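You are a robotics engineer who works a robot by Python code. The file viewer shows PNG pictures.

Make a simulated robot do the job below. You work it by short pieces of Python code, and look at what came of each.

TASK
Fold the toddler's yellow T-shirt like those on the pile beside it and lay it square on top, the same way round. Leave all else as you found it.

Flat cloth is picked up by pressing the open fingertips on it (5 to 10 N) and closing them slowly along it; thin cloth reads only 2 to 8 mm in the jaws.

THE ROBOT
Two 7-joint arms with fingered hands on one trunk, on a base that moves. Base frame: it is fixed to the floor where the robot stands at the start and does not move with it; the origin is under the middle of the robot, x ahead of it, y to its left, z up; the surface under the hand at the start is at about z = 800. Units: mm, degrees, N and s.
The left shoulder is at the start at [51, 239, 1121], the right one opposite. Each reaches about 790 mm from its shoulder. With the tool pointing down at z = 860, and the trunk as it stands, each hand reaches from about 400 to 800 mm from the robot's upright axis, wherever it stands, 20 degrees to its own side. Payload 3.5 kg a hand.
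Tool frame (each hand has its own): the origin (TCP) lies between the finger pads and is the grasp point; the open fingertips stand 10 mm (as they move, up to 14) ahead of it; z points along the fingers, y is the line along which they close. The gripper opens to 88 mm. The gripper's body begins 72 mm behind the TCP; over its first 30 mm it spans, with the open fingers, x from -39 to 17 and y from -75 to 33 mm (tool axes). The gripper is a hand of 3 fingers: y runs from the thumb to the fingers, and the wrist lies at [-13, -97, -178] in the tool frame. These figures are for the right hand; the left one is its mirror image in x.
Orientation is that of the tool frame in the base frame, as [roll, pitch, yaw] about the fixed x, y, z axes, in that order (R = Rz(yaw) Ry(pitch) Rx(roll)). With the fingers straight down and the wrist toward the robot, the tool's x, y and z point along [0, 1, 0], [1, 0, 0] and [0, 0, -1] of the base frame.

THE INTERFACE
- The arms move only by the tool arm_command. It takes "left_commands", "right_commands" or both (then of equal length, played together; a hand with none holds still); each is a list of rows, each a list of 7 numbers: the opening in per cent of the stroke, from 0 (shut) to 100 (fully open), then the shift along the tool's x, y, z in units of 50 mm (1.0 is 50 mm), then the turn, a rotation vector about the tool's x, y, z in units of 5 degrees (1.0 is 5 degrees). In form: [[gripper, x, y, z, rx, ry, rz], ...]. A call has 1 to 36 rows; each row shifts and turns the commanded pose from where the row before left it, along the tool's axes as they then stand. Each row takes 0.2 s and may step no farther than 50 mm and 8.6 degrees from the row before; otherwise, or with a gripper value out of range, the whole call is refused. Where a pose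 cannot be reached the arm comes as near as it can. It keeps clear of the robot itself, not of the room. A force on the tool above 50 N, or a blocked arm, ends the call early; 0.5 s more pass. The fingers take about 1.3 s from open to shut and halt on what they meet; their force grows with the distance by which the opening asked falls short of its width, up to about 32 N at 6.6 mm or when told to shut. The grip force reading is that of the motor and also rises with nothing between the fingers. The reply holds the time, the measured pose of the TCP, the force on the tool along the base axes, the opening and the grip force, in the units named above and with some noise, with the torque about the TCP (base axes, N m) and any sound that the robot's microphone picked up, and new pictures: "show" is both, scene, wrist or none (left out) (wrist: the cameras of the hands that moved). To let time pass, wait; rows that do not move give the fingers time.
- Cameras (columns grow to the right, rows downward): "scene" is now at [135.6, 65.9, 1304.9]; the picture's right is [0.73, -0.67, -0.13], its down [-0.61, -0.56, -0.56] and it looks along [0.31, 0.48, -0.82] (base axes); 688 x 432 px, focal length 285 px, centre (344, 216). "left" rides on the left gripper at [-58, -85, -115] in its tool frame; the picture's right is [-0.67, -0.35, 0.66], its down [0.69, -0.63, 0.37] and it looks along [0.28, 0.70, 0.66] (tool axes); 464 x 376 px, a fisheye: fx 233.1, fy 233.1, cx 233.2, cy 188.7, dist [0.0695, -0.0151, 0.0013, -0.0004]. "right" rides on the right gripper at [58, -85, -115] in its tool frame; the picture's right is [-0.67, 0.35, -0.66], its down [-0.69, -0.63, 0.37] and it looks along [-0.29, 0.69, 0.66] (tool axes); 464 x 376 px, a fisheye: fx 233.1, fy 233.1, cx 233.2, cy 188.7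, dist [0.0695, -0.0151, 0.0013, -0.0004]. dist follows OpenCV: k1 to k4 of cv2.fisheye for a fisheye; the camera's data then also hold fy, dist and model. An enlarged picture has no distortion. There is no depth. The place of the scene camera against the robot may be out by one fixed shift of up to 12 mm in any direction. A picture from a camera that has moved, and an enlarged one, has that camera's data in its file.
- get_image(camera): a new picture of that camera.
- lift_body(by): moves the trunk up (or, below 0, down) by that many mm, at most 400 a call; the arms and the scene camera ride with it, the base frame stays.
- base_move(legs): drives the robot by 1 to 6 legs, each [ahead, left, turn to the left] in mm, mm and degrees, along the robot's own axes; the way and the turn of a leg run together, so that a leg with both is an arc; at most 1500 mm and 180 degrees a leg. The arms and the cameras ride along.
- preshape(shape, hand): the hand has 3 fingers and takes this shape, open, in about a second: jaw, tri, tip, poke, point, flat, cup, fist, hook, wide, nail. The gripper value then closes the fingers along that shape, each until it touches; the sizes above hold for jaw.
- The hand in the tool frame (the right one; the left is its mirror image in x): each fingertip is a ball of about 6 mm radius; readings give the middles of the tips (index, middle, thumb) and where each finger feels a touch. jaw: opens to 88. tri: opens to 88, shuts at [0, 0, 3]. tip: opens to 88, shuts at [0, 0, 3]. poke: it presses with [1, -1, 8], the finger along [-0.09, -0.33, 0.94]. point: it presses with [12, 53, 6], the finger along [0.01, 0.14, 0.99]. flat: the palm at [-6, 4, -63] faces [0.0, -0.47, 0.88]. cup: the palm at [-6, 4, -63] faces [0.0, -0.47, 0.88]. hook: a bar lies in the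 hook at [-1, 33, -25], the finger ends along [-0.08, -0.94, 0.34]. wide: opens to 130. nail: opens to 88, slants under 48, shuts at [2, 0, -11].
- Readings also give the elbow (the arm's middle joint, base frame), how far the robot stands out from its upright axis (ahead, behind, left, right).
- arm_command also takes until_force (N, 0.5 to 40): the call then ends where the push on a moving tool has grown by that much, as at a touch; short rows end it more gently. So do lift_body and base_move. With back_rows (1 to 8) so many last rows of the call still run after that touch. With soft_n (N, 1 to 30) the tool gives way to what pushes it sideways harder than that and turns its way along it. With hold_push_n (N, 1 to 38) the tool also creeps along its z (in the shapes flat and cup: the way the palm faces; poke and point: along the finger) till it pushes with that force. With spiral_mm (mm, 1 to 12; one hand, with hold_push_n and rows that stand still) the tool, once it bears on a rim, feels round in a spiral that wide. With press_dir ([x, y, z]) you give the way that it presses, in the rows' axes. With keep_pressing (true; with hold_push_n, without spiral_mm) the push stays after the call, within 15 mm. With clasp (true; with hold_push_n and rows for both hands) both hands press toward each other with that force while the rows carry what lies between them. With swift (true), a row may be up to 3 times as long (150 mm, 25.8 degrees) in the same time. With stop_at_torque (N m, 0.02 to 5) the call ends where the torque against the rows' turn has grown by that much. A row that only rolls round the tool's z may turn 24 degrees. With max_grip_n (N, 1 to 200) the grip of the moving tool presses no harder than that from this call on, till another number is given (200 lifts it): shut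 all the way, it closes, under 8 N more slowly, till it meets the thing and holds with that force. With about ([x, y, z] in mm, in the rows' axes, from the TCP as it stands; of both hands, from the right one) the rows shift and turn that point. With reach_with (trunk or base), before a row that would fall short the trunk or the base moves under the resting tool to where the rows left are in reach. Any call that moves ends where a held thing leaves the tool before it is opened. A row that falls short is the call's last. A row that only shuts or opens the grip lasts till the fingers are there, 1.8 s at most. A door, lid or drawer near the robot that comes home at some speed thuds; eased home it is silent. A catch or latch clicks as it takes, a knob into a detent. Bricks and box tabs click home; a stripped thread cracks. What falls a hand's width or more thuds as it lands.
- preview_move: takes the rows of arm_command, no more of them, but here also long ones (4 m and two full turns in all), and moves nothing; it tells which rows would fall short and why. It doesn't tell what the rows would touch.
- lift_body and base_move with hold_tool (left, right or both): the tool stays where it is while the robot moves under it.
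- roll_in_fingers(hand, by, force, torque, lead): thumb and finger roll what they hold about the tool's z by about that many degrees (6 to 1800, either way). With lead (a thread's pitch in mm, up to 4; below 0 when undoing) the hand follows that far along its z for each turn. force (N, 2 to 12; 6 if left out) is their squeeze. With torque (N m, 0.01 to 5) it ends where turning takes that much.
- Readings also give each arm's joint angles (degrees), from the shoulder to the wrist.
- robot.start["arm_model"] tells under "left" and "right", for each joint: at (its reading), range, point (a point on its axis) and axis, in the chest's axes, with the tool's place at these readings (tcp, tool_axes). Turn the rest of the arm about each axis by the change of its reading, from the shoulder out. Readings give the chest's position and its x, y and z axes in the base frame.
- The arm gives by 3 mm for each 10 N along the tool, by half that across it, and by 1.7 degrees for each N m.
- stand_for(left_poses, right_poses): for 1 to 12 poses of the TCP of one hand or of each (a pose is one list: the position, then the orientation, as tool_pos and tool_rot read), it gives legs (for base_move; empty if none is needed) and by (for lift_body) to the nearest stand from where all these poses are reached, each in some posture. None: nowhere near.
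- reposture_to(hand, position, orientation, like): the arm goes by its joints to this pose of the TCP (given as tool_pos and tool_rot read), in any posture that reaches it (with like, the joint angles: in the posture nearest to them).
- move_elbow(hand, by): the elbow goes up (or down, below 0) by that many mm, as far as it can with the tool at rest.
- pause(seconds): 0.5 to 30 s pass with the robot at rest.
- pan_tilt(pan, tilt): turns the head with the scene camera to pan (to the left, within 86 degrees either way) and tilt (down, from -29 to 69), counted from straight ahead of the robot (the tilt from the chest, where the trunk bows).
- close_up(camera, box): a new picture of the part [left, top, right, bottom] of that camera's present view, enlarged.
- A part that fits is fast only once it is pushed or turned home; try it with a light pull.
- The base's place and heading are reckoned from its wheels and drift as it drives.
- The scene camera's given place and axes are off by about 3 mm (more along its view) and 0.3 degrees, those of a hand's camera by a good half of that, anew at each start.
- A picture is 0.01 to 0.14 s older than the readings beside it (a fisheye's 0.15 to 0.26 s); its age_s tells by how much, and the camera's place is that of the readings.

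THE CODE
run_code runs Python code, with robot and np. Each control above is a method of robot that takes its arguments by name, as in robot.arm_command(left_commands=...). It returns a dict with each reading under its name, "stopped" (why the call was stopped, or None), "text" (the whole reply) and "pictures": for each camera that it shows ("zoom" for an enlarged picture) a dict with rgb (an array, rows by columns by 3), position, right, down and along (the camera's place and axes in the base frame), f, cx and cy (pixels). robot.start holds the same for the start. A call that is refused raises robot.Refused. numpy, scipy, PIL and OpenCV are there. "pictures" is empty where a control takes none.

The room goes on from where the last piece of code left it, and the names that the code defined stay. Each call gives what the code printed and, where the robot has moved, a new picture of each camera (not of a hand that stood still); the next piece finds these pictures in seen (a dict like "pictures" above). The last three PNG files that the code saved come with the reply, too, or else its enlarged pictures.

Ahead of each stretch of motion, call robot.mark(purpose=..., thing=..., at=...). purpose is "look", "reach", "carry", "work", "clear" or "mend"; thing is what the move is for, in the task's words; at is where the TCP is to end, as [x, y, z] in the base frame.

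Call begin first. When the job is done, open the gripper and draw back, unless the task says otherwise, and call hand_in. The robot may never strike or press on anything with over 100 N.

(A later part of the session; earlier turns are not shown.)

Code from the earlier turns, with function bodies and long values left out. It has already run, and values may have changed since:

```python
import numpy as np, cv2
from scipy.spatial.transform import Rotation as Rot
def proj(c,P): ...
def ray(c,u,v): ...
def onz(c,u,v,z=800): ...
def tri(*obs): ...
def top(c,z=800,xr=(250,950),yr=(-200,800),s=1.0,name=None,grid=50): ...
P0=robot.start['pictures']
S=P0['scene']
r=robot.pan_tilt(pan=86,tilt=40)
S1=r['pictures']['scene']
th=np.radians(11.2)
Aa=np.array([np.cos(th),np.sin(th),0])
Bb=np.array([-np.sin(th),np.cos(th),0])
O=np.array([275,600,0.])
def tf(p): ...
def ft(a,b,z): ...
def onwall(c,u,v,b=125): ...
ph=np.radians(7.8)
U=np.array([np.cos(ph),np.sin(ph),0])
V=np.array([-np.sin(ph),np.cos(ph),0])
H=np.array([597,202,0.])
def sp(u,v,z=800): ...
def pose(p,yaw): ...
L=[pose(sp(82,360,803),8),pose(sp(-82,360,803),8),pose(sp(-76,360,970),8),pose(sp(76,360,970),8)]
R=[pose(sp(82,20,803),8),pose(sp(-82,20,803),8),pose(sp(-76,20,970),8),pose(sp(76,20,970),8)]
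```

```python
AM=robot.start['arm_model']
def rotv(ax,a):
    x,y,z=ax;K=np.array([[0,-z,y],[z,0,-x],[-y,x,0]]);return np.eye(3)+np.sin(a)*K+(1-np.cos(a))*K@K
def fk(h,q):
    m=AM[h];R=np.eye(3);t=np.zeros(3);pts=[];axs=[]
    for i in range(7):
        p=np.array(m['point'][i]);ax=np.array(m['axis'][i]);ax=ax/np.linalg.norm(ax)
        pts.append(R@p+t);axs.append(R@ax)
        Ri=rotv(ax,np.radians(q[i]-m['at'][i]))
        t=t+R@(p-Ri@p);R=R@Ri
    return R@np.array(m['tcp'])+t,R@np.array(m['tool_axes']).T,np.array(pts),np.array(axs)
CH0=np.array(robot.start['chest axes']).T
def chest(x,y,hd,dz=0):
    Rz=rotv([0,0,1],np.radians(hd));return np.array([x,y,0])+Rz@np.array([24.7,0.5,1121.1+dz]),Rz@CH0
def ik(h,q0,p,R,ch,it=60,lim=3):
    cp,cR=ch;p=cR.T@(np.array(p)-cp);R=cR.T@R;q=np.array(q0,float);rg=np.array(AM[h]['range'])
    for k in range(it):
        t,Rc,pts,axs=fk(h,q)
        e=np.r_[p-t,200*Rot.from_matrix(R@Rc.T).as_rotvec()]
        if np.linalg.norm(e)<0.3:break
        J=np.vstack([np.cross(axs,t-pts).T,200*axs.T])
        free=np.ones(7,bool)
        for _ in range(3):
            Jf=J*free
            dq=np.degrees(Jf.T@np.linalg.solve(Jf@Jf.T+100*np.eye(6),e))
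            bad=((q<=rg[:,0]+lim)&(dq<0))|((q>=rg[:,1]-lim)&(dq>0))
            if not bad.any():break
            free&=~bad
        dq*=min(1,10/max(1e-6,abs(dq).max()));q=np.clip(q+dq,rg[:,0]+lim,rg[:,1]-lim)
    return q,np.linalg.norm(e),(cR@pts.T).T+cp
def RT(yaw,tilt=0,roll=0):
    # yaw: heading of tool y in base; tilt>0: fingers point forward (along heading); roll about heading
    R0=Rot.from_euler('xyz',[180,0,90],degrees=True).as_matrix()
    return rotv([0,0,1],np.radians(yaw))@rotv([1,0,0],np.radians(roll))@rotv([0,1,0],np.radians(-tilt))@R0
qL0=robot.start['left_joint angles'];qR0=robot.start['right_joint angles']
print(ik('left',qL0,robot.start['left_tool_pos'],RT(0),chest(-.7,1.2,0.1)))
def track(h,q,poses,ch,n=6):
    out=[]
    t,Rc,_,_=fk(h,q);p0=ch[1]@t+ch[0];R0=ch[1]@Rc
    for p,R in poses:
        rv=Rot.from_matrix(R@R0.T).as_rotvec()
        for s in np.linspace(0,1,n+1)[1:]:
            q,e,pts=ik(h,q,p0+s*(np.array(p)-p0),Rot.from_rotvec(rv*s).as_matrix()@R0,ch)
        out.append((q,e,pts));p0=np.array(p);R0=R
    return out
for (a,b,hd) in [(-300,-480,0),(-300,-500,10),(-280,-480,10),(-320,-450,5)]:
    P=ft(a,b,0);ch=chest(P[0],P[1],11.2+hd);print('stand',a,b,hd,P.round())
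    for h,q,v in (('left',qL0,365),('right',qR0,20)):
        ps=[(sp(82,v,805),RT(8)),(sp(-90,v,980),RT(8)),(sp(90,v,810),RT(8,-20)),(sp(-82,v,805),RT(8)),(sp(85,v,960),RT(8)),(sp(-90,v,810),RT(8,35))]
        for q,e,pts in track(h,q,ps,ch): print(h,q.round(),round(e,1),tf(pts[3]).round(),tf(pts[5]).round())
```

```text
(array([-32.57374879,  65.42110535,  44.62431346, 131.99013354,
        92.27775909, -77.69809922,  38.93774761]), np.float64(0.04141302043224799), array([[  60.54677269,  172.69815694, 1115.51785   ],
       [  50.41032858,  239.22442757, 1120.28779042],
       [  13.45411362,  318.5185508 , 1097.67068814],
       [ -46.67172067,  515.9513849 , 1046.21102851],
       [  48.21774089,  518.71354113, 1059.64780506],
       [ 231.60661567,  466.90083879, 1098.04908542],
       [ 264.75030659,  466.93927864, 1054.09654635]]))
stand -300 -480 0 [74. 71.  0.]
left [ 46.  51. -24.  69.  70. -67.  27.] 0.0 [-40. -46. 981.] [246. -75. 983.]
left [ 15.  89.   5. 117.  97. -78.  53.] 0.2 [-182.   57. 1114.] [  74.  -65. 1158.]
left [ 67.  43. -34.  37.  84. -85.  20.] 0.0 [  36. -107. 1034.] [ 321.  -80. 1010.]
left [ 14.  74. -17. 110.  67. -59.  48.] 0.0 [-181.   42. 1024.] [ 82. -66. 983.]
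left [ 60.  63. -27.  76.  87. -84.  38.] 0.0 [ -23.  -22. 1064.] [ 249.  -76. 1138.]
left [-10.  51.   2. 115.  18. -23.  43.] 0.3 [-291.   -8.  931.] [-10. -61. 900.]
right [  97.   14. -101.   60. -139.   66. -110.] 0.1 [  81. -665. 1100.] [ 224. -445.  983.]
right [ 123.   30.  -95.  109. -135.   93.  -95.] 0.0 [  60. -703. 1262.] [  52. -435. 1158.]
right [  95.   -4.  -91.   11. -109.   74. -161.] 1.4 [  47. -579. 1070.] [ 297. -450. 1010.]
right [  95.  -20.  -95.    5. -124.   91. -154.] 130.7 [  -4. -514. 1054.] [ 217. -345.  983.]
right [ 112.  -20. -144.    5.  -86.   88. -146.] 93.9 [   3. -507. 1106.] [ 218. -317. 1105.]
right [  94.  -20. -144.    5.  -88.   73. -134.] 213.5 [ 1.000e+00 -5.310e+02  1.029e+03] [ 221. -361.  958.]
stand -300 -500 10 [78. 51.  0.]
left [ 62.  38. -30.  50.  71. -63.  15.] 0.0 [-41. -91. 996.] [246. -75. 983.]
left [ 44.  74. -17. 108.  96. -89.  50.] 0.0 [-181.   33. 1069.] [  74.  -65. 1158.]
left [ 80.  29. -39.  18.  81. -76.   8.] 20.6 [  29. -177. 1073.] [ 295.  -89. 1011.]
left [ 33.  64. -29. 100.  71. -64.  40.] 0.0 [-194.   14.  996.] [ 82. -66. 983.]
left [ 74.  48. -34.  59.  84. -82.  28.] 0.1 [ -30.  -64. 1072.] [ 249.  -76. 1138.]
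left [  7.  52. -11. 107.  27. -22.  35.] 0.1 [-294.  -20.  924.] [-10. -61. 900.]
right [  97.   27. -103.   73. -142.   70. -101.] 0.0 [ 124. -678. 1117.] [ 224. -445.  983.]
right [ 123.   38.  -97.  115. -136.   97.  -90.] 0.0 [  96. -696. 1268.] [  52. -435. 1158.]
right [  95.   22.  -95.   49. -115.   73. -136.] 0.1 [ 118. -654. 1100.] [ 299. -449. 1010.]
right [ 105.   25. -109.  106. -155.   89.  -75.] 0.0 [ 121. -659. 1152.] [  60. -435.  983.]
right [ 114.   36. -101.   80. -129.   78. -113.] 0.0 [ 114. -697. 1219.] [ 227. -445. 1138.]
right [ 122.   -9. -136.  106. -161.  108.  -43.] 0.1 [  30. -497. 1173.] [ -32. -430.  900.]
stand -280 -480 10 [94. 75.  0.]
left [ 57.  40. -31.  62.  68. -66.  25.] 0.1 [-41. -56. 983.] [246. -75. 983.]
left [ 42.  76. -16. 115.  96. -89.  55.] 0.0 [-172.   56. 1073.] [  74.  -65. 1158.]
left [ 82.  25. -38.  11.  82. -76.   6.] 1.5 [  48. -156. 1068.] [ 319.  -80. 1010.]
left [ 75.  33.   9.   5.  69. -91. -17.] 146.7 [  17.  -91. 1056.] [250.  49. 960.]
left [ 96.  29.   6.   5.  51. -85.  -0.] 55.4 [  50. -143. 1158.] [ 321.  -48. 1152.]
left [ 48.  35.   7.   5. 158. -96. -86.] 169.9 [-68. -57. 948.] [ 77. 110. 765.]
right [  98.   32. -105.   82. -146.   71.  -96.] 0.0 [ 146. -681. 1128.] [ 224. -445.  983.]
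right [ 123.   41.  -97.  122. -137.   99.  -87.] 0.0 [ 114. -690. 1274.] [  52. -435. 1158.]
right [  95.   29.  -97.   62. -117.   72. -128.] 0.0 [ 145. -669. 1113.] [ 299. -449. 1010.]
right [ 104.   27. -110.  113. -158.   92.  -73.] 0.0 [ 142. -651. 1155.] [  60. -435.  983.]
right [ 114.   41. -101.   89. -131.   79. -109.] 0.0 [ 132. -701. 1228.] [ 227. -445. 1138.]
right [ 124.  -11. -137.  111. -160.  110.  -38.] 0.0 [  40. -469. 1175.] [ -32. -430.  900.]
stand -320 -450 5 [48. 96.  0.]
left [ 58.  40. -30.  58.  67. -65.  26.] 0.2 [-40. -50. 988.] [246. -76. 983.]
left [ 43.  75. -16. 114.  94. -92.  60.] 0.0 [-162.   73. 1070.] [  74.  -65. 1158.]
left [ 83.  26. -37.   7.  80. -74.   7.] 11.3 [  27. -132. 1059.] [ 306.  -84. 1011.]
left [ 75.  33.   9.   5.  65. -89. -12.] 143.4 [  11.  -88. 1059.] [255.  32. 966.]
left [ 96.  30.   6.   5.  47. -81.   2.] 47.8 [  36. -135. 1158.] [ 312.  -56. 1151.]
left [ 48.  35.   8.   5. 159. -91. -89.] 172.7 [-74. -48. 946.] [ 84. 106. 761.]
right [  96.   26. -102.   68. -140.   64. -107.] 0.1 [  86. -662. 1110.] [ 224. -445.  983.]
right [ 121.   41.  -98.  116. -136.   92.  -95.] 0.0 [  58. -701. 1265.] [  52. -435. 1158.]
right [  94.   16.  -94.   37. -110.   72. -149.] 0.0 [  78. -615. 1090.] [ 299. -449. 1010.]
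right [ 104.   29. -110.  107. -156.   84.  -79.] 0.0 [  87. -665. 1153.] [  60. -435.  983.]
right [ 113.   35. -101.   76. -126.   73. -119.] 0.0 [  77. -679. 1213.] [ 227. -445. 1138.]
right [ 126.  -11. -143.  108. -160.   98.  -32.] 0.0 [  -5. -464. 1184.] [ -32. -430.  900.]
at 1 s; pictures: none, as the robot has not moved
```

```python
def manifold(h,q,p,R,ch,step=6,N=40):
    q,e,pts=ik(h,q,p,R,ch,it=200)
    res=[(q,e,pts)]
    rg=np.array(AM[h]['range'])
    for sg in (1,-1):
        qq=q.copy();prev=None;lst=[]
        for k in range(N):
            t,Rc,P,axs=fk(h,qq);J=np.vstack([np.cross(axs,t-P).T,200*axs.T])
            n=np.linalg.svd(J)[2][-1]
            if prev is None: n=n*sg*np.sign(n[np.argmax(abs(n))])
            elif n@prev<0:n=-n
            prev=n;q2=qq+n*step
            if (q2<rg[:,0]+3).any() or (q2>rg[:,1]-3).any():break
            qq,e,pts=ik(h,q2,p,R,ch)
            if e>1:break
            lst.append((qq,e,pts))
        res=res+lst if sg==1 else lst[::-1]+res
    return res
ch=chest(-.7,1.2,.1)
for q,e,pts in manifold('left',qL0,robot.start['left_tool_pos'],RT(0),ch)[::3]: print(q.round(),tf(pts[3]).round(),tf(pts[4]).round())
P=ft(-290,-490,0);ch=chest(P[0],P[1],11.2+8)
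for p,R in [(sp(82,365,805),RT(8)),(sp(-90,365,980),RT(8)),(sp(-82,365,805),RT(8))]:
    print()
    for q,e,pts in manifold('left',qL0,p,R,ch)[::4]: print(q.round(),round(e),tf(pts[3]).round(),tf(pts[4]).round())
```

```text
[  11.   27.   53.  134.  118. -159.   58.] [-216. -168.  856.] [-157. -140.  926.]
[   7.   31.   51.  134.  111. -146.   51.] [-236. -146.  866.] [-171. -124.  933.]
[   0.   36.   48.  134.  105. -132.   47.] [-261. -117.  885.] [-188. -104.  946.]
[  -7.   43.   46.  133.  101. -118.   43.] [-286.  -86.  913.] [-206.  -82.  966.]
[ -15.   50.   44.  133.   98. -104.   41.] [-307.  -58.  952.] [-221.  -63.  993.]
[-23.  58.  44. 132.  95. -91.  40.] [-323.  -36.  997.] [-232.  -47. 1025.]
[-33.  65.  45. 132.  92. -78.  39.] [-332.  -20. 1046.] [-238.  -36. 1060.]
[-43.  72.  48. 131.  90. -66.  39.] [-334.  -12. 1096.] [-240.  -30. 1094.]
[-55.  78.  53. 131.  87. -55.  39.] [-330.  -11. 1141.] [-237.  -29. 1126.]

[ 102.   47. -140.   60.  160.  -12.  -14.] 0 [  22.  -96. 1161.] [ 104.  -78. 1116.]
[ 100.   49. -133.   60.  142.  -14.    0.] 0 [  16.  -86. 1155.] [  99.  -70. 1110.]
[  97.   51. -124.   61.  125.  -18.   13.] 0 [   9.  -74. 1144.] [  93.  -59. 1102.]
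[  91.   54. -111.   61.  110.  -24.   22.] 0 [  -2.  -59. 1127.] [  85.  -48. 1088.]
[ 83.  55. -94.  61.  99. -33.  26.] 0 [ -14.  -47. 1101.] [  75.  -38. 1067.]
[ 74.  55. -76.  61.  90. -42.  27.] 0 [ -25.  -41. 1071.] [  66.  -33. 1042.]
[ 66.  52. -57.  61.  82. -51.  26.] 0 [ -34.  -44. 1037.] [  59.  -35. 1015.]
[ 59.  46. -39.  60.  74. -61.  24.] 0 [ -40.  -56. 1003.] [ 54. -45. 987.]
[ 54.  38. -21.  60.  65. -70.  20.] 0 [-41. -79. 971.] [ 53. -63. 962.]
[ 52.  29.  -4.  60.  56. -77.  14.] 0 [ -37. -110.  947.] [ 57. -89. 942.]
[ 53.  20.  13.  60.  45. -83.   6.] 0 [ -28. -148.  934.] [  64. -120.  931.]
[ 56.  11.  30.  60.  33. -86.  -2.] 0 [ -15. -185.  933.] [  75. -151.  931.]
[ 61.   4.  46.  60.  21. -86. -12.] 0 [  -0. -218.  944.] [  87. -178.  939.]
[ 68.  -0.  62.  61.   9. -85. -21.] 0 [  15. -245.  964.] [  99. -199.  956.]
[ 75.  -3.  78.  61.  -3. -81. -31.] 0 [  29. -263.  990.] [ 110. -214.  977.]
[ 83.  -4.  95.  61. -15. -76. -41.] 0 [  42. -274. 1020.] [ 120. -223. 1001.]
[ 90.  -2. 110.  61. -26. -69. -50.] 0 [  52. -275. 1052.] [ 129. -224. 1027.]
[ 97.   2. 126.  61. -38. -61. -58.] 0 [  59. -268. 1085.] [ 135. -218. 1053.]

[ 138.   93. -140.  114.   95.  -38.   46.] 0 [-178.   17. 1268.] [ -87.    6. 1239.]
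[ 124.   96. -123.  115.   95.  -44.   47.] 0 [-183.   28. 1245.] [ -91.   14. 1222.]
[ 109.   98. -105.  115.   95.  -49.   48.] 0 [-186.   35. 1227.] [ -93.   19. 1209.]
[ 94.  98. -87. 115.  96. -53.  48.] 0 [-188.   40. 1211.] [ -95.   23. 1198.]
[ 78.  97. -69. 115.  96. -57.  49.] 0 [-189.   44. 1194.] [ -95.   26. 1186.]
[ 64.  95. -51. 115.  97. -63.  50.] 0 [-189.   48. 1173.] [ -95.   29. 1171.]
[ 50.  91. -33. 114.  97. -70.  50.] 0 [-188.   51. 1143.] [ -94.   31. 1149.]
[ 40.  82. -17. 113.  96. -82.  52.] 0 [-182.   50. 1096.] [ -90.   30. 1116.]
[ 36.  70.  -5. 113.  96. -98.  53.] 0 [-167.   36. 1039.] [ -79.   20. 1075.]
[  36.   56.    5.  113.   96. -115.   55.] 0 [-144.    6.  985.] [-6.300e+01 -1.000e+00  1.035e+03]
[  38.   43.   13.  113.   96. -133.   57.] 0 [-115.  -36.  944.] [ -42.  -32. 1006.]
[  42.   31.   21.  113.   99. -151.   60.] 0 [-85. -85. 920.] [-20. -67. 988.]

[ 110.   73. -142.  106.   18.  -18.  115.] 0 [ -76.   -7. 1215.] [ -13.  -11. 1143.]
[ 104.   77. -134.  106.   31.  -20.   98.] 0 [ -90.    6. 1201.] [-2.300e+01 -1.000e+00  1.133e+03]
[  96.   81. -122.  106.   43.  -24.   84.] 0 [-106.   19. 1183.] [ -35.    8. 1120.]
[  85.   83. -107.  107.   52.  -29.   73.] 0 [-122.   30. 1161.] [ -46.   16. 1104.]
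[ 72.  84. -90. 107.  58. -34.  65.] 0 [-137.   38. 1137.] [ -57.   22. 1086.]
[ 59.  83. -73. 107.  62. -40.  59.] 0 [-151.   43. 1111.] [ -67.   25. 1067.]
[ 46.  80. -55. 106.  66. -47.  53.] 0 [-165.   44. 1079.] [ -78.   26. 1044.]
[ 35.  74. -38. 106.  68. -56.  48.] 0 [-179.   39. 1038.] [ -88.   23. 1015.]
[ 26.  64. -22. 105.  69. -67.  42.] 0 [-191.   22.  988.] [-96.  11. 978.]
[ 22.  51.  -9. 105.  68. -80.  36.] 0 [-195.  -11.  933.] [-99. -14. 937.]
[ 21.  37.   4. 105.  66. -93.  29.] 0 [-188.  -61.  885.] [-94. -50. 902.]
[  24.   22.   15.  105.   61. -104.   21.] 0 [-168. -122.  853.] [-79. -95. 879.]
[  29.    8.   27.  105.   55. -113.   11.] 0 [-138. -185.  843.] [ -58. -142.  871.]
[  36.   -3.   40.  106.   46. -117.   -0.] 0 [-104. -241.  852.] [ -33. -182.  878.]
[  45.  -11.   54.  106.   37. -118.  -12.] 0 [ -72. -283.  876.] [  -9. -213.  895.]
[  55.  -16.   68.  106.   28. -116.  -25.] 0 [ -42. -313.  907.] [  12. -235.  918.]
[  66.  -19.   82.  107.   18. -112.  -37.] 0 [ -16. -332.  942.] [  31. -249.  944.]
[  77.  -19.   97.  107.    9. -107.  -49.] 0 [   7. -343.  982.] [  48. -257.  973.]
[  88.  -17.  111.  107.    1. -101.  -61.] 0 [  27. -344. 1024.] [  63. -258. 1004.]
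at 1 s; pictures: none, as the robot has not moved
```

```python
for (a,b,hd) in [(-310,-500,8),(-310,-490,12)]:
    P=ft(a,b,0);ch=chest(P[0],P[1],11.2+hd);print('stand',a,b,hd,P.round())
    for h,q,v in (('left',[-7,43,46,133,101,-118,43],350),('right',qR0,22)):
        ps=[(sp(-84,v,805),RT(8)),(sp(70,v,980),RT(8)),(sp(-110,v,815),RT(8,10)),(sp(44,v,805),RT(8)),(sp(-135,v,960),RT(8)),(sp(30,v,815),RT(8,-10))]
        for q,e,pts in track(h,q,ps,ch): print(h,q.round(),round(e,1),tf(pts[3]).round(),tf(pts[5]).round())
for q,e,pts in manifold('right',qR0,sp(-84,22,805),RT(8),ch)[::4]: print(q.round(),round(e),tf(pts[3]).round(),tf(pts[4]).round())
```

```text
stand -310 -500 8 [68. 49.  0.]
left [ 25.  27.  10. 102.  61. -99.  24.] 0.0 [-181. -113.  865.] [ 79. -80. 983.]
left [  67.   31.    5.   66.   64. -108.   28.] 0.0 [ -13. -124. 1014.] [ 233.  -90. 1158.]
left [ 16.  25.  14. 112.  60. -89.  17.] 0.0 [-231. -121.  848.] [ 24. -77. 973.]
left [ 48.  24.   5.  67.  51. -84.  13.] 0.0 [ -70. -135.  923.] [207. -88. 983.]
left [  34.   37.   18.  119.   97. -139.   58.] 0.1 [-152.  -64.  914.] [  29.  -78. 1138.]
left [ 53.  24.   7.  63.  54. -99.  19.] 0.3 [ -49. -141.  941.] [ 225.  -89. 1007.]
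right [ 104.   23. -108.  103. -154.   88.  -78.] 0.0 [ 103. -664. 1148.] [  59. -433.  983.]
right [ 115.   33.  -99.   78. -128.   80. -116.] 0.0 [  94. -696. 1226.] [ 212. -442. 1158.]
right [ 111.   16. -115.  109. -161.   97.  -67.] 0.1 [  90. -620. 1170.] [   3. -430.  973.]
right [ 101.   24. -108.   77. -141.   69.  -95.] 0.0 [ 105. -672. 1133.] [ 186. -441.  983.]
right [ 126.   31. -100.  118. -135.   95.  -82.] 0.0 [  73. -674. 1274.] [   8. -430. 1138.]
right [ 101.   26. -104.   74. -128.   70. -107.] 0.1 [ 106. -679. 1136.] [ 205. -442. 1007.]
stand -310 -490 12 [66. 59.  0.]
left [ 30.  25.   4.  99.  60. -98.  25.] 0.0 [-183. -104.  869.] [ 79. -80. 983.]
left [  71.   27.    1.   61.   62. -104.   26.] 0.1 [ -20. -120. 1026.] [ 233.  -90. 1158.]
left [ 20.  24.   7. 110.  57. -88.  19.] 0.0 [-234. -108.  851.] [ 24. -77. 973.]
left [ 53.  22.  -1.  63.  50. -81.  14.] 0.0 [ -73. -128.  934.] [207. -88. 983.]
left [  39.   34.   12.  117.   94. -139.   58.] 0.0 [-152.  -62.  915.] [  28.  -77. 1138.]
left [ 58.  21.   1.  58.  53. -95.  18.] 0.0 [ -53. -134.  955.] [ 226.  -89. 1007.]
right [ 104.   29. -110.  109. -156.   89.  -75.] 0.0 [ 120. -656. 1153.] [  59. -433.  983.]
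right [ 116.   41. -101.   86. -129.   80. -112.] 0.0 [ 107. -698. 1235.] [ 212. -442. 1158.]
right [ 112.   20. -119.  115. -161.   97.  -61.] 0.0 [ 103. -600. 1182.] [   3. -430.  973.]
right [ 103.   31. -113.   84. -141.   68.  -88.] 0.0 [ 121. -664. 1151.] [ 186. -441.  983.]
right [ 128.   36. -104.  123. -133.   93.  -77.] 0.0 [  81. -663. 1290.] [   8. -430. 1138.]
right [ 103.   33. -108.   82. -127.   67. -100.] 0.1 [ 122. -674. 1154.] [ 205. -442. 1007.]
[  99.   31. -105.  109. -161.   95.  -81.] 0 [ 122. -670. 1133.] [ 121. -588. 1082.]
[ 109.   27. -115.  109. -151.   83.  -69.] 0 [ 115. -639. 1175.] [ 115. -566. 1113.]
[ 118.   21. -125.  108. -142.   71.  -57.] 0 [  97. -603. 1212.] [ 102. -539. 1140.]
[ 126.   14. -135.  108. -135.   59.  -46.] 0 [  70. -561. 1240.] [  82. -509. 1160.]
[ 134.    5. -143.  107. -128.   45.  -34.] 0 [  33. -519. 1256.] [  56. -478. 1172.]
at 1 s; pictures: none, as the robot has not moved
```

```python
P=ft(-310,-495,0);ch=chest(P[0],P[1],11.2+10)
sols=[]
rng=np.random.default_rng(0);rg=np.array(AM['right']['range'])
for k in range(60):
    q,e,pts=ik('right',rng.uniform(rg[:,0],rg[:,1]),sp(-84,22,805),RT(8),ch,it=150)
    if e<1: sols.append((q,pts))
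for q,pts in sorted(sols,key=lambda s:s[0][0]): print(q.round(),tf(pts[3]).round())
```

```text
[  24.  -20.  -22.  104.   -0. -113.   69.] [-145. -587.  850.]
[  24.  -20.  -22.  104.   -0. -113.   68.] [-145. -587.  850.]
[  24.  -20.  -22.  104.   -0. -113.   69.] [-145. -587.  850.]
[  24.  -20.  -22.  104.    0. -113.   69.] [-145. -587.  850.]
[  25.  -19.  -22.  104.    1. -114.   69.] [-142. -589.  849.]
[  29.  -11.  -27.  104.   12. -121.   81.] [-112. -618.  844.]
[  36.    0.  -36.  104.   31. -130.  100.] [ -61. -660.  853.]
[  39.    5.  -40.  105.   38. -133.  108.] [ -40. -675.  862.]
[  40.    6.  -41.  105.  122.  133. -168.] [ -35. -677.  864.]
[  64.   25.  -67.  106.   67. -127.  139.] [  69. -720.  965.]
[  98.   28. -103.  106. -161.   95.  -84.] [ 115. -677. 1124.]
[  98.   28. -103.  106.   77.  -95.  154.] [ 115. -677. 1125.]
[ 100.   27. -105.  106. -158.   93.  -81.] [ 114. -671. 1135.]
[ 106.   25. -112.  106.   77.  -86.  156.] [ 110. -652. 1162.]
[ 111.   23. -117.  106. -147.   79.  -68.] [ 103. -635. 1182.]
[ 115.   21. -121.  105.   78.  -74.  159.] [  96. -620. 1198.]
[ 119.   18. -125.  105.   78.  -70.  160.] [  88. -606. 1211.]
[ 119.   18. -126.  105.   78.  -69.  160.] [  86. -603. 1213.]
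[ 121.   17. -127.  105.   78.  -67.  160.] [  82. -597. 1218.]
[ 136.    0. -144.  104. -124.   41.  -34.] [  16. -516. 1254.]
at 1 s; pictures: none, as the robot has not moved
```

```python
qRlow=[36,0,-36,104,31,-130,100];qRhi=[104,23,-108,103,-154,88,-78];qLl=[25,27,10,102,61,-99,24]
def last(h,yawR=115,yawL=65):
    s=-1 if h=='right' else 1
    c0=sp(-40,200,0);c1=ft(320,-635,0);c2=ft(125,-635,0)
    out=[]
    for c,z,ang in [(c0,810,97.8),(c0,1060,97.8),((c0+c1)/2,1070,55),(c1,1050,11.2),(c2,865,11.2)]:
        d=np.array([-np.sin(np.radians(ang)),np.cos(np.radians(ang)),0])
        out.append((c+s*65*d+[0,0,z],RT(ang-s*22)))
    return out
for (a,b,hd) in [(-310,-495,10),(-280,-540,25),(-260,-560,35)]:
    P=ft(a,b,0);ch=chest(P[0],P[1],11.2+hd);print('stand',a,b,hd,P.round())
    for h,q in (('left',qLl),('right',qRlow),('right',qRhi)):
        for q,e,pts in track(h,q,last(h),ch,n=10): print(h,q.round(),round(e,1),tf(pts[3]).round(),tf(pts[5]).round())
        print()
```

```text
stand -310 -495 10 [67. 54.  0.]
left [  30.  -15.   -5.  105.   -1. -131.   98.] 0.0 [-159. -321.  849.] [  93. -329.  988.]
left [  67.  -20.   13.  110.    2. -161.   90.] 33.1 [ -36. -359.  967.] [  94. -324. 1221.]
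left [  75.  -20.    4.   93.   37. -161.   90.] 11.4 [ -22. -371. 1000.] [ 127. -419. 1241.]
left [103. -10. -15.  35.  52. -94.  44.] 0.2 [  13. -367. 1131.] [ 235. -522. 1228.]
left [  46.  -12.  -41.   99.   41. -119.   67.] 0.0 [ -99. -325.  886.] [  40. -522. 1043.]

right [ 86.  -6. -34.  15.  98. -76. -54.] 41.8 [  44. -526. 1069.] [ 270. -369.  987.]
right [ 109.   -2.    1.   15.   84. -105.  -32.] 31.8 [  50. -533. 1202.] [ 285. -371. 1232.]
right [  81.    2.   24.   75.   87. -158.   31.] 0.0 [  83. -608. 1042.] [ 282. -583. 1248.]
right [  64.   24.   22.   95.   92. -161.   60.] 0.0 [  79. -746.  986.] [ 235. -748. 1228.]
right [  18.   -2.   23.  140.   77. -150.   41.] 0.1 [-137. -707.  820.] [  40. -748. 1043.]

right [ 100.   -4. -142.   15. -147.  -65.  -68.] 39.6 [  44. -535. 1049.] [ 276. -372.  997.]
right [ 120.    5. -123.   15. -154.  -89.  -45.] 32.1 [  52. -527. 1173.] [ 286. -371. 1229.]
right [ 140.   42. -144.   74. -161.  -48.  -44.] 6.7 [  47. -717. 1332.] [ 288. -587. 1246.]
right [ 128.   68. -144.   68. -161.  -53.  -33.] 95.7 [  40. -854. 1279.] [ 314. -826. 1196.]
right [  96.   97. -114.  141. -161.   49. -112.] 4.3 [ -46. -972. 1201.] [  46. -750. 1044.]

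stand -280 -540 25 [105.  16.   0.]
left [  33.  -16.  -13.   98.    2. -126.   93.] 0.0 [-164. -338.  858.] [  93. -329.  988.]
left [  66.  -20.    3.  104.   17. -161.   96.] 39.1 [ -54. -342.  964.] [  89. -324. 1213.]
left [  78.  -20.   -6.   88.   53. -161.   96.] 6.6 [ -30. -352. 1013.] [ 127. -419. 1244.]
left [115. -19. -18.  19.  61. -82.  31.] 0.2 [ -19. -401. 1170.] [ 235. -522. 1228.]
left [  50.  -12.  -50.   99.   48. -115.   65.] 0.0 [-109. -325.  896.] [  40. -522. 1043.]

right [ 78.   8. -33.  28.  98. -81. -41.] 0.1 [ 127. -554. 1025.] [ 318. -343.  988.]
right [  98.   16.  -29.   38.  114. -107.  -12.] 0.0 [ 152. -557. 1142.] [ 318. -343. 1238.]
right [  71.   59.  -25.   98.  113. -104.   39.] 0.0 [ 184. -806. 1094.] [ 282. -583. 1248.]
right [ 28.  96.   0. 114. 107. -87.  62.] 0.1 [  66. -969. 1157.] [ 235. -748. 1228.]
right [-63. 107.  41. 141.  51. -46.  92.] 42.5 [  20. -985. 1201.] [  95. -760. 1038.]

right [ 102.    8. -144.   29. -143.  -59.  -70.] 0.3 [ 131. -529. 1100.] [ 318. -343.  988.]
right [ 128.   19. -142.   38. -140.  -78.  -50.] 0.1 [ 117. -547. 1256.] [ 318. -343. 1238.]
right [ 139.   62. -144.   83. -161.  -50.  -45.] 62.3 [ 132. -766. 1321.] [ 347. -600. 1226.]
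right [ 126.   82. -144.   61. -161.  -79.  -17.] 152.2 [ 130. -864. 1259.] [ 410. -841. 1200.]
right [ 117.  118. -144.  141. -148.   39. -124.] 58.7 [   6. -992. 1195.] [ 113. -779. 1034.]

stand -260 -560 35 [129.   0.   0.]
left [  36.  -17.  -18.   93.    3. -122.   91.] 0.0 [-168. -347.  867.] [  92. -329.  988.]
left [  67.  -20.   -3.   99.   27. -161.  101.] 40.0 [ -68. -329.  970.] [  87. -323. 1211.]
left [  82.  -19.  -14.   83.   64. -158.  100.] 0.0 [ -40. -335. 1029.] [ 126. -420. 1248.]
left [130. -20. -89.  15. 138. -65.  22.] 6.8 [ -40. -417. 1190.] [ 226. -519. 1225.]
left [ 167.  -20. -129.   97.  159.   14.   26.] 0.3 [-109. -488. 1286.] [  40. -522. 1043.]

right [ 64.  23. -33.  58.  95. -82. -23.] 0.0 [ 183. -596.  977.] [ 318. -343.  988.]
right [  88.   32.  -32.   63.  117. -106.    3.] 0.0 [ 219. -580. 1110.] [ 318. -343. 1238.]
right [ 61.  76. -21. 110. 116. -97.  44.] 0.0 [ 220. -832. 1117.] [ 282. -583. 1248.]
right [  -8.   84.   44.  124.  110. -106.   72.] 0.0 [ 104. -969. 1100.] [ 235. -748. 1228.]
right [-63.  84.  37. 141.  63. -43.  67.] 77.5 [   18. -1012.  1162.] [ 136. -787. 1026.]

right [ 109.   24. -144.   58. -142.  -40.  -84.] 0.0 [ 187. -526. 1166.] [ 318. -343.  988.]
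right [ 136.   34. -144.   63. -149.  -61.  -55.] 0.0 [ 152. -565. 1310.] [ 318. -343. 1238.]
right [ 137.   74. -144.   82. -161.  -60.  -41.] 101.9 [ 191. -771. 1300.] [ 401. -594. 1214.]
right [ 125.   92. -144.   56. -161.  -95.   -7.] 185.7 [ 182. -856. 1243.] [ 466. -843. 1199.]
right [ -10.  133.  -29.  141. -161.   19.  -71.] 91.1 [ 122. -871. 1295.] [ 163. -752. 1036.]
at 1 s; pictures: none, as the robot has not moved
```

```python
ST={}
def upd(r):
    ST.update({k:v for k,v in r.items() if k!='pictures'});return r
def cur(h):
    return np.array(ST[h+'_tool_pos'],float),Rot.from_euler('xyz',ST[h+'_tool_rot'],degrees=True).as_matrix()
def show(r=None):
    print('t',ST['t'],'stopped',ST['stopped'],'base',ST['robot x, y, heading'],'chest',ST['chest position'])
    for h in ('left','right'):
        print(h,ST[h+'_tool_pos'],ST[h+'_tool_rot'],'F',ST[h+'_wrist_force'],'w',ST[h+'_width'],'g',ST[h+'_grip_force'],'elbow(tf)',tf(ST[h+'_elbow']).round(),'q',ST[h+'_joint angles'])
robot.mark(purpose='reach',thing='yellow T-shirt, near side',at=sp(-84,185,860).round().tolist())
upd(robot.pan_tilt(pan=10,tilt=46))
r=upd(robot.base_move(legs=[[76,40,21]]))
print(r['text'])
```

```text
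t: 5.3
left_tool_pos: [213.0, 596.3, 921.4]
left_tool_rot: [-179.8, 0.3, 110.6]
left_wrist_force: [-0.3, 0.4, -0.1]
left_moment: [-0.01, 0.01, -0.02]
left_width: 87.6
left_grip_force: 0.0
left_shape: jaw
left_fingertips: [[-5.8, 49.1, 1.1], [8.9, 50.7, 3.5], [0.8, -50.0, 1.1]]
left_joint angles: [-33.2, 65.2, 45.6, 132.6, 92.8, -78.1, 39.2]
left_elbow: [-164.1, 518.2, 1046.2]
right_tool_pos: [483.6, 283.5, 975.5]
right_tool_rot: [-179.9, 0.2, 110.6]
right_wrist_force: [0.4, -0.4, -0.1]
right_moment: [-0.02, 0.03, 0.02]
right_width: 87.7
right_grip_force: 0.1
right_shape: jaw
right_fingertips: [[4.7, 49.1, 2.0], [-8.9, 50.1, 2.9], [-0.1, -49.5, 0.9]]
right_joint angles: [121.5, 29.1, -94.7, 104.2, -134.6, 88.9, -99.8]
right_elbow: [479.6, -21.3, 1252.5]
trunk travel left (down, up): [-200.0, 255.0]
robot x, y, heading: [62.0, 57.6, 20.6]
stands out: [537.0, 262.0, 583.0, 299.0]
chest position: [87.2, 64.6, 1121.8]
chest axes: [[0.9218, 0.3465, -0.1736], [-0.3523, 0.9359, -0.0023], [0.1617, 0.0633, 0.9848]]
head pan, tilt: [10.0, 46.0]
at 5 s; pictures: scene, right, left
```

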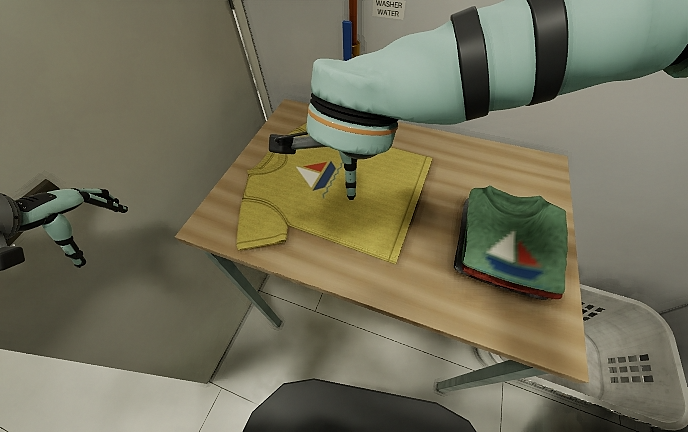

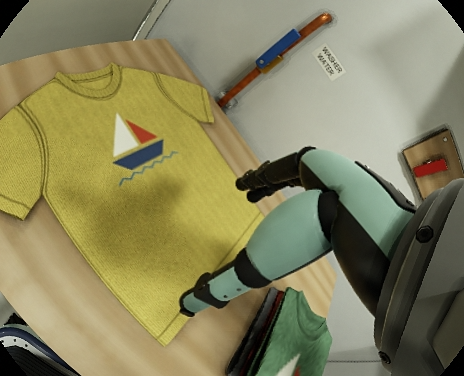

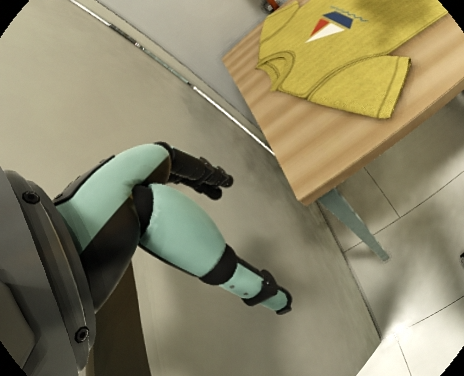

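```python
P1=dict(seen)
Zs=robot.close_up(camera='scene',box=[220,115,450,275])['pictures']['zoom']
Zp=robot.close_up(camera='scene',box=[420,175,620,310])['pictures']['zoom']
top(P1['right'],z=803,xr=(290,830),yr=(150,660),s=2,grid=20,name='a.png');
top(Zs,z=803,xr=(290,830),yr=(150,660),s=2,grid=20,name='b.png');
top(Zp,z=846,xr=(440,740),yr=(-110,160),s=3,grid=20,name='c.png');
```

```text
at 5 s; pictures: a.png, b.png, c.png
```

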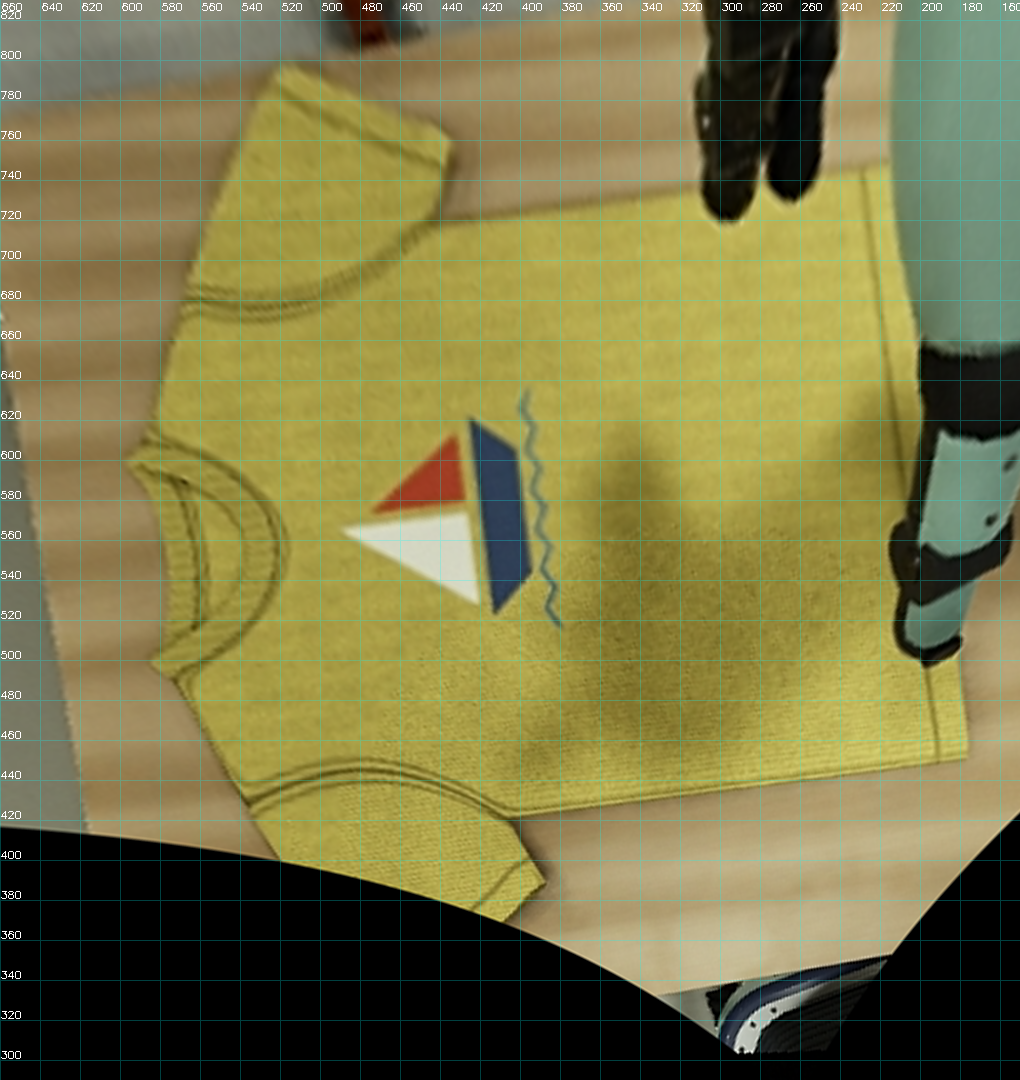

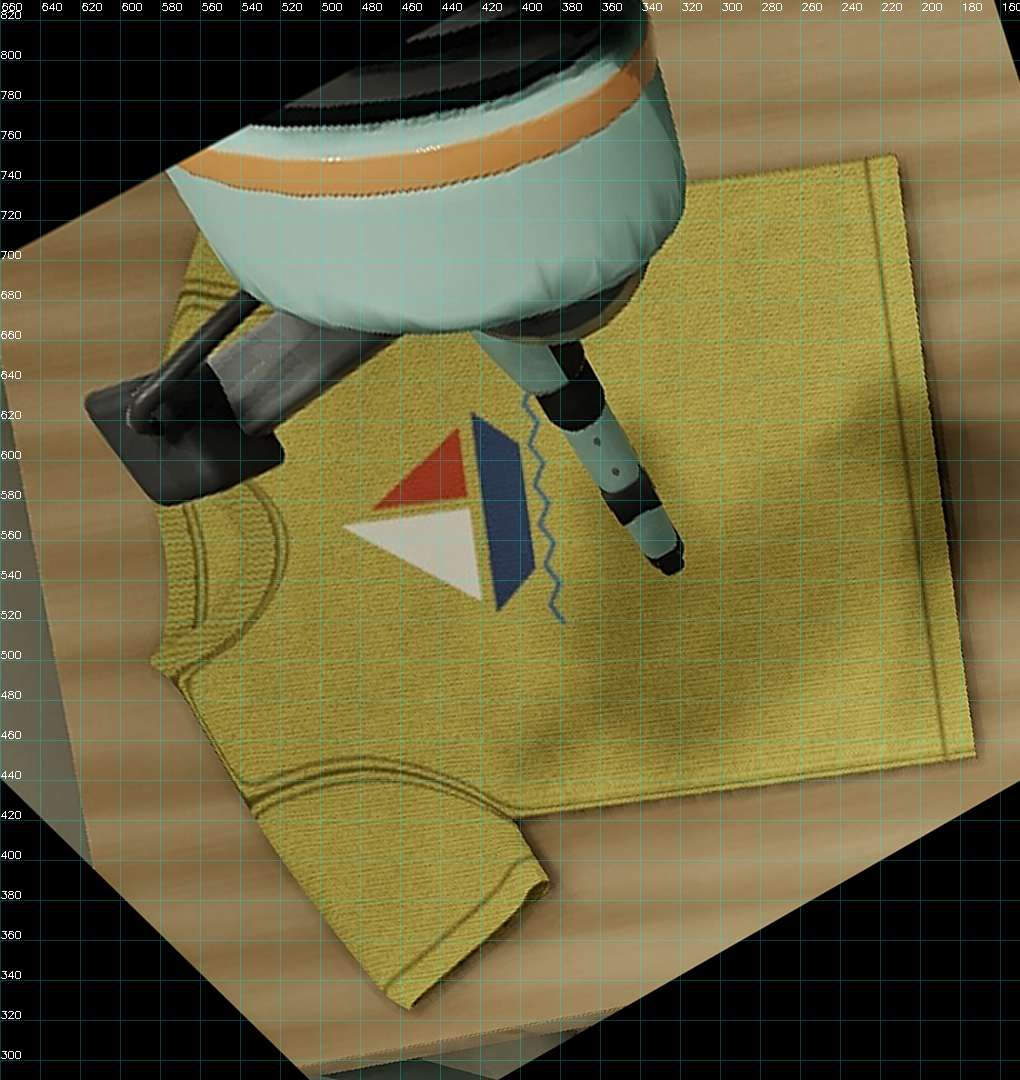

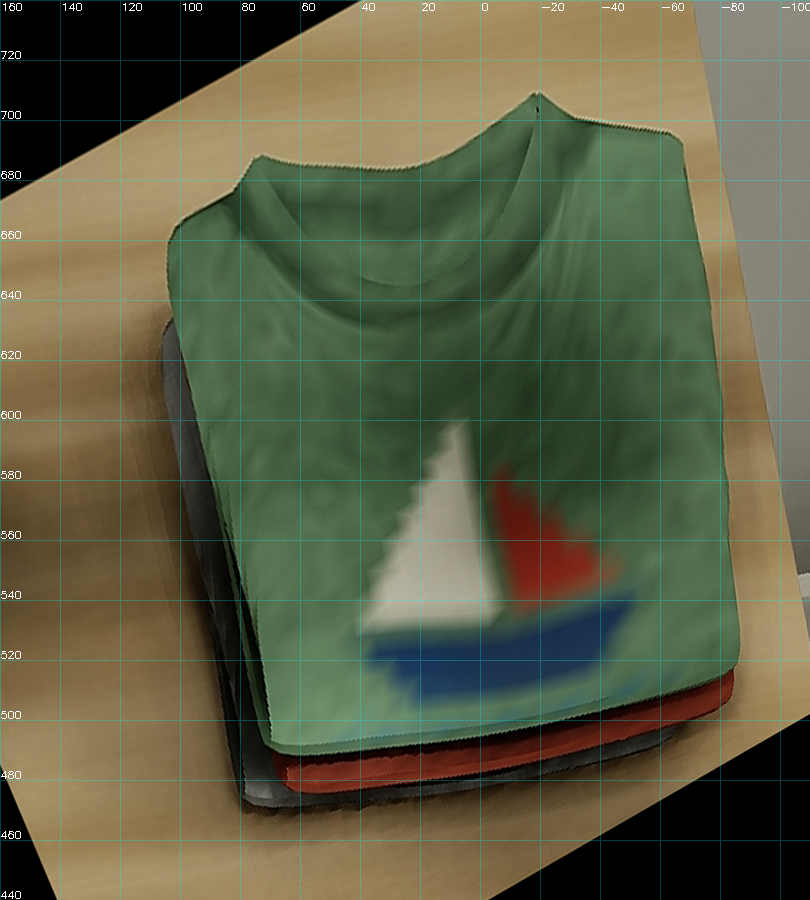

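```python
ph=np.radians(7.35); U=np.array([np.cos(ph),np.sin(ph),0]); V=np.array([-np.sin(ph),np.cos(ph),0]); H=np.array([599.5,194.5,0.])
O=np.array([280,592,0.])
def sf(p):
    p=np.asarray(p,float);return np.array([(p-H)@U,(p-H)@V,p[2]])
def torows(p0,R0,seq):
    rows=[]
    for p,R,g in seq:
        d=R0.T@(np.array(p)-p0)/50; w=np.degrees(Rot.from_matrix(R0.T@R).as_rotvec())/5
        rows.append([float(g)]+[float(x) for x in d]+[float(x) for x in w]);p0=np.array(p,float);R0=R
    return rows
def interp(p0,R0,g0,wps):
    # wps: (p,R,g,n)
    seq=[]
    for p,R,g,n in wps:
        p=np.array(p,float);rv=Rot.from_matrix(R@R0.T).as_rotvec()
        for s in np.linspace(0,1,n+1)[1:]:
            seq.append((p0+s*(p-p0),Rot.from_rotvec(rv*s).as_matrix()@R0,g0+s*(g-g0)))
        p0,R0,g0=p,R,g
    return seq
G={'left':100,'right':100}
def mk(h,wps):
    p0,R0=cur(h);return torows(p0,R0,interp(p0,R0,G[h],wps))
def go(L=None,R=None,preview=False,**kw):
    a={}
    if L is not None:a['left_commands']=mk('left',L)
    if R is not None:a['right_commands']=mk('right',R)
    if preview:
        print(robot.preview_move(**a)['text']);return
    r=upd(robot.arm_command(**a,**kw))
    if L is not None:G['left']=L[-1][2]
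    if R is not None:G['right']=R[-1][2]
    show();return r
L=[(sp(-100,352,865),RT(8.5),76,8),(sp(-84,350,832),RT(7.35),72,2)]
R=[(sp(-86,30,865),RT(8.5),76,8),(sp(-84,22,832),RT(7.35),72,2)]
go(L,R,preview=True)
robot.mark(purpose='reach',thing='yellow T-shirt, near fold line at shoulder and hem',at=sp(-84,350,810).round().tolist())
r=go(L,R)
print(ST['stands out'],ST['left_fingertips'],ST['right_fingertips'])
```

```text
every row is in reach
left fingertips at the last pose, as now bent (base frame): [[519.0, 530.0, 831.0], [519.0, 544.0, 830.0], [421.0, 522.0, 832.0]]
right fingertips at the last pose, as now bent (base frame): [[561.0, 215.0, 831.0], [563.0, 201.0, 830.0], [463.0, 197.0, 832.0]]
t 7.3 stopped stopped in row 8 (left hand): the arm was blocked (forearm on something outside); the commanded pose is now the measured one base [60.5, 54.3, 20.6] chest [75.9, 57.5, 1122.6]
left [403.2, 538.4, 874.1] [-179.6, -0.5, 101.0] F [-3.6, -0.8, 1.1] w 48.8 g 30.4 elbow(tf) [-243.   47. 1025.] q [25.8, 71.2, -16.7, 115.3, 77.3, -76.6, 51.8]
right [502.7, 222.8, 887.1] [179.8, -0.1, 100.8] F [0.2, 0.2, -1.3] w 48.7 g 30.2 elbow(tf) [  97. -662. 1206.] q [112.4, 30.2, -103.7, 108.3, -145.5, 88.8, -85.2]
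[549.0, 262.0, 587.0, 312.0] [[-5.2, 30.3, 5.3], [9.0, 34.7, 2.9], [-0.9, -24.6, 2.6]] [[4.5, 29.6, 5.3], [-8.8, 33.9, 3.4], [0.0, -25.5, 3.1]]
at 9 s; hardest press of base, trunk or arm so far: 88 N; pictures: scene, right, left
```

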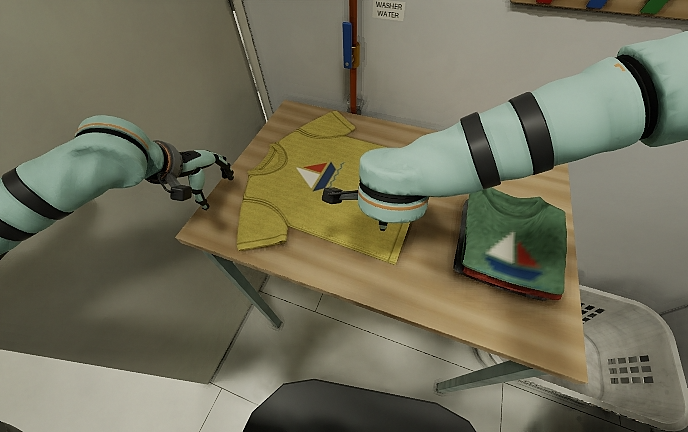

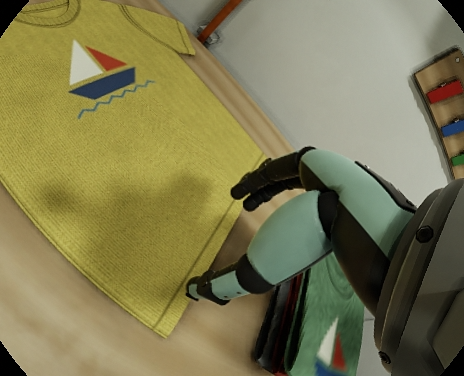

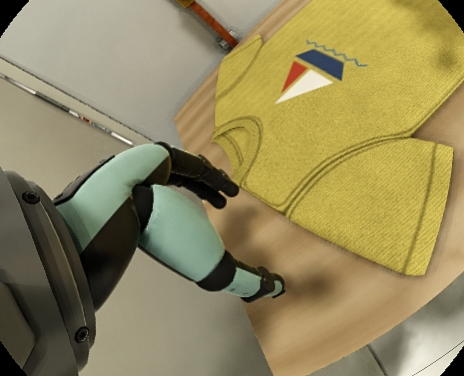

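```python
print(r['text'])
def chnow(): return np.array(ST['chest position']),np.array(ST['chest axes']).T
for q,e,pts in manifold('left',ST['left_joint angles'],*cur('left'),chnow())[::3]: print(q.round(),round(e),tf(pts[3]).round(),tf(pts[4]).round())
```

```text
t: 7.3
left_tool_pos: [403.2, 538.4, 874.1]
left_tool_rot: [-179.6, -0.5, 101.0]
left_wrist_force: [-3.6, -0.8, 1.1]
left_moment: [0.05, -0.37, 0.03]
left_width: 48.8
left_grip_force: 30.4
left_shape: jaw
left_fingertips: [[-5.2, 30.3, 5.3], [9.0, 34.7, 2.9], [-0.9, -24.6, 2.6]]
left_joint angles: [25.8, 71.2, -16.7, 115.3, 77.3, -76.6, 51.8]
left_elbow: [32.9, 591.0, 1024.6]
right_tool_pos: [502.7, 222.8, 887.1]
right_tool_rot: [179.8, -0.1, 100.8]
right_wrist_force: [0.2, 0.2, -1.3]
right_moment: [0.05, 0.03, 0.04]
right_width: 48.7
right_grip_force: 30.2
right_shape: jaw
right_fingertips: [[4.5, 29.6, 5.3], [-8.8, 33.9, 3.4], [0.0, -25.5, 3.1]]
right_joint angles: [112.4, 30.2, -103.7, 108.3, -145.5, 88.8, -85.2]
right_elbow: [503.4, -38.8, 1206.4]
left joints allow a turn about the tool's z of: [130.0, -70.0]
right joints allow a turn about the tool's z of: [300.0, -70.0]
the left forearm leant on something, up to 88 N
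trunk travel left (down, up): [-201.0, 254.0]
robot x, y, heading: [60.5, 54.3, 20.6]
stands out: [549.0, 262.0, 587.0, 312.0]
chest position: [75.9, 57.5, 1122.6]
chest axes: [[0.9232, 0.3487, -0.1617], [-0.3531, 0.9356, 0.0014], [0.1518, 0.0558, 0.9868]]
head pan, tilt: [10.0, 46.0]
hardest press of base, trunk or arm so far: 88 N
stops so far: 1
stopped in row 8 (left hand): the arm was blocked (forearm on something outside); the commanded pose is now the measured one
[  70.  -20.   79.  117.   21. -127.  -27.] 0 [ -47. -331.  964.] [  -9. -245.  984.]
[  63.  -18.   69.  116.   29. -132.  -17.] 0 [ -62. -317.  938.] [ -20. -235.  965.]
[  55.  -15.   61.  116.   37. -136.   -7.] 0 [ -79. -298.  914.] [ -32. -222.  948.]
[  49.  -10.   52.  116.   46. -138.    3.] 0 [ -98. -274.  892.] [ -46. -204.  932.]
[  42.   -5.   43.  116.   54. -139.   13.] 0 [-120. -244.  873.] [ -62. -183.  918.]
[  36.    3.   35.  115.   62. -137.   23.] 0 [-145. -205.  860.] [ -80. -155.  909.]
[  31.   13.   26.  115.   68. -132.   30.] 0 [-173. -159.  856.] [-100. -121.  906.]
[  27.   23.   18.  115.   72. -124.   36.] 0 [-199. -109.  866.] [-119.  -85.  913.]
[  24.   35.   10.  115.   75. -113.   41.] 0 [-221.  -62.  889.] [-135.  -51.  930.]
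[  23.   46.    3.  114.   76. -102.   45.] 0 [-237.  -20.  923.] [-147.  -21.  954.]
[ 23.  57.  -5. 114.  77. -91.  48.] 0 [-247.   13.  965.] [-154.    3.  985.]
[ 25.  67. -14. 115.  77. -80.  51.] 0 [-251.   36. 1011.] [-157.   20. 1018.]
[ 30.  76. -24. 115.  77. -70.  53.] 0 [-249.   49. 1055.] [-155.   29. 1050.]
[ 37.  83. -36. 115.  76. -62.  56.] 0 [-244.   54. 1092.] [-151.   33. 1077.]
[ 47.  88. -49. 116.  74. -55.  58.] 0 [-237.   55. 1121.] [-147.   33. 1097.]
[ 57.  90. -62. 116.  72. -50.  60.] 0 [-231.   53. 1143.] [-142.   32. 1113.]
[ 68.  92. -76. 117.  71. -46.  62.] 0 [-225.   50. 1162.] [-138.   30. 1126.]
[ 79.  92. -89. 117.  68. -42.  64.] 0 [-218.   47. 1178.] [-133.   28. 1138.]
[  90.   92. -102.  117.   66.  -39.   67.] 0 [-211.   42. 1194.] [-128.   24. 1149.]
[ 100.   90. -116.  116.   63.  -35.   70.] 0 [-203.   36. 1210.] [-123.   20. 1161.]
[ 110.   88. -128.  116.   59.  -31.   75.] 0 [-194.   28. 1227.] [-116.   14. 1173.]
[ 119.   85. -140.  115.   53.  -26.   82.] 0 [-182.   17. 1246.] [-107.    7. 1186.]
at 9 s; hardest press of base, trunk or arm so far: 88 N; pictures: none, as the robot has not moved
```

```python
robot.mark(purpose='mend',thing='left elbow, away from the partition',at=ST['left_tool_pos'])
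r=upd(robot.move_elbow(hand='left',by=-125));print(r['text']);show()
```

```text
t: 10.0
left_tool_pos: [388.4, 543.3, 873.0]
left_tool_rot: [-179.3, -0.2, 101.4]
left_wrist_force: [-0.1, -0.3, 0.3]
left_moment: [0.02, -0.04, 0.03]
left_width: 65.6
left_grip_force: 0.1
left_shape: jaw
left_fingertips: [[-5.6, 39.0, 2.7], [9.0, 38.4, 2.5], [-0.2, -39.6, 1.2]]
left_joint angles: [18.7, 43.7, 8.2, 119.4, 78.2, -107.3, 45.2]
left_elbow: [41.3, 521.8, 910.1]
right_tool_pos: [505.1, 227.2, 885.8]
right_tool_rot: [179.9, 0.0, 100.9]
right_wrist_force: [0.1, 1.3, 0.6]
right_moment: [0.02, -0.01, 0.01]
right_width: 66.4
right_grip_force: 0.1
right_shape: jaw
right_fingertips: [[4.6, 39.0, 3.3], [-8.8, 39.4, 3.4], [0.4, -39.8, 1.8]]
right_joint angles: [113.0, 30.3, -103.8, 109.8, -146.1, 89.6, -84.1]
right_elbow: [501.9, -35.8, 1211.7]
the left forearm leant on something, up to 46 N
trunk travel left (down, up): [-201.0, 253.0]
robot x, y, heading: [64.9, 50.7, 20.6]
stands out: [540.0, 262.0, 520.0, 309.0]
chest position: [86.9, 62.7, 1123.7]
chest axes: [[0.9215, 0.3486, -0.1711], [-0.354, 0.9352, -0.0013], [0.1596, 0.0617, 0.9852]]
head pan, tilt: [10.0, 46.0]
hardest press of base, trunk or arm so far: 88 N
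stops so far: 1
t 10.0 stopped None base [64.9, 50.7, 20.6] chest [86.9, 62.7, 1123.7]
left [388.4, 543.3, 873.0] [-179.3, -0.2, 101.4] F [-0.1, -0.3, 0.3] w 65.6 g 0.1 elbow(tf) [-248.  -22.  910.] q [18.7, 43.7, 8.2, 119.4, 78.2, -107.3, 45.2]
right [505.1, 227.2, 885.8] [179.9, 0.0, 100.9] F [0.1, 1.3, 0.6] w 66.4 g 0.1 elbow(tf) [  96. -659. 1212.] q [113.0, 30.3, -103.8, 109.8, -146.1, 89.6, -84.1]
at 10 s; hardest press of base, trunk or arm so far: 88 N; pictures: scene
```

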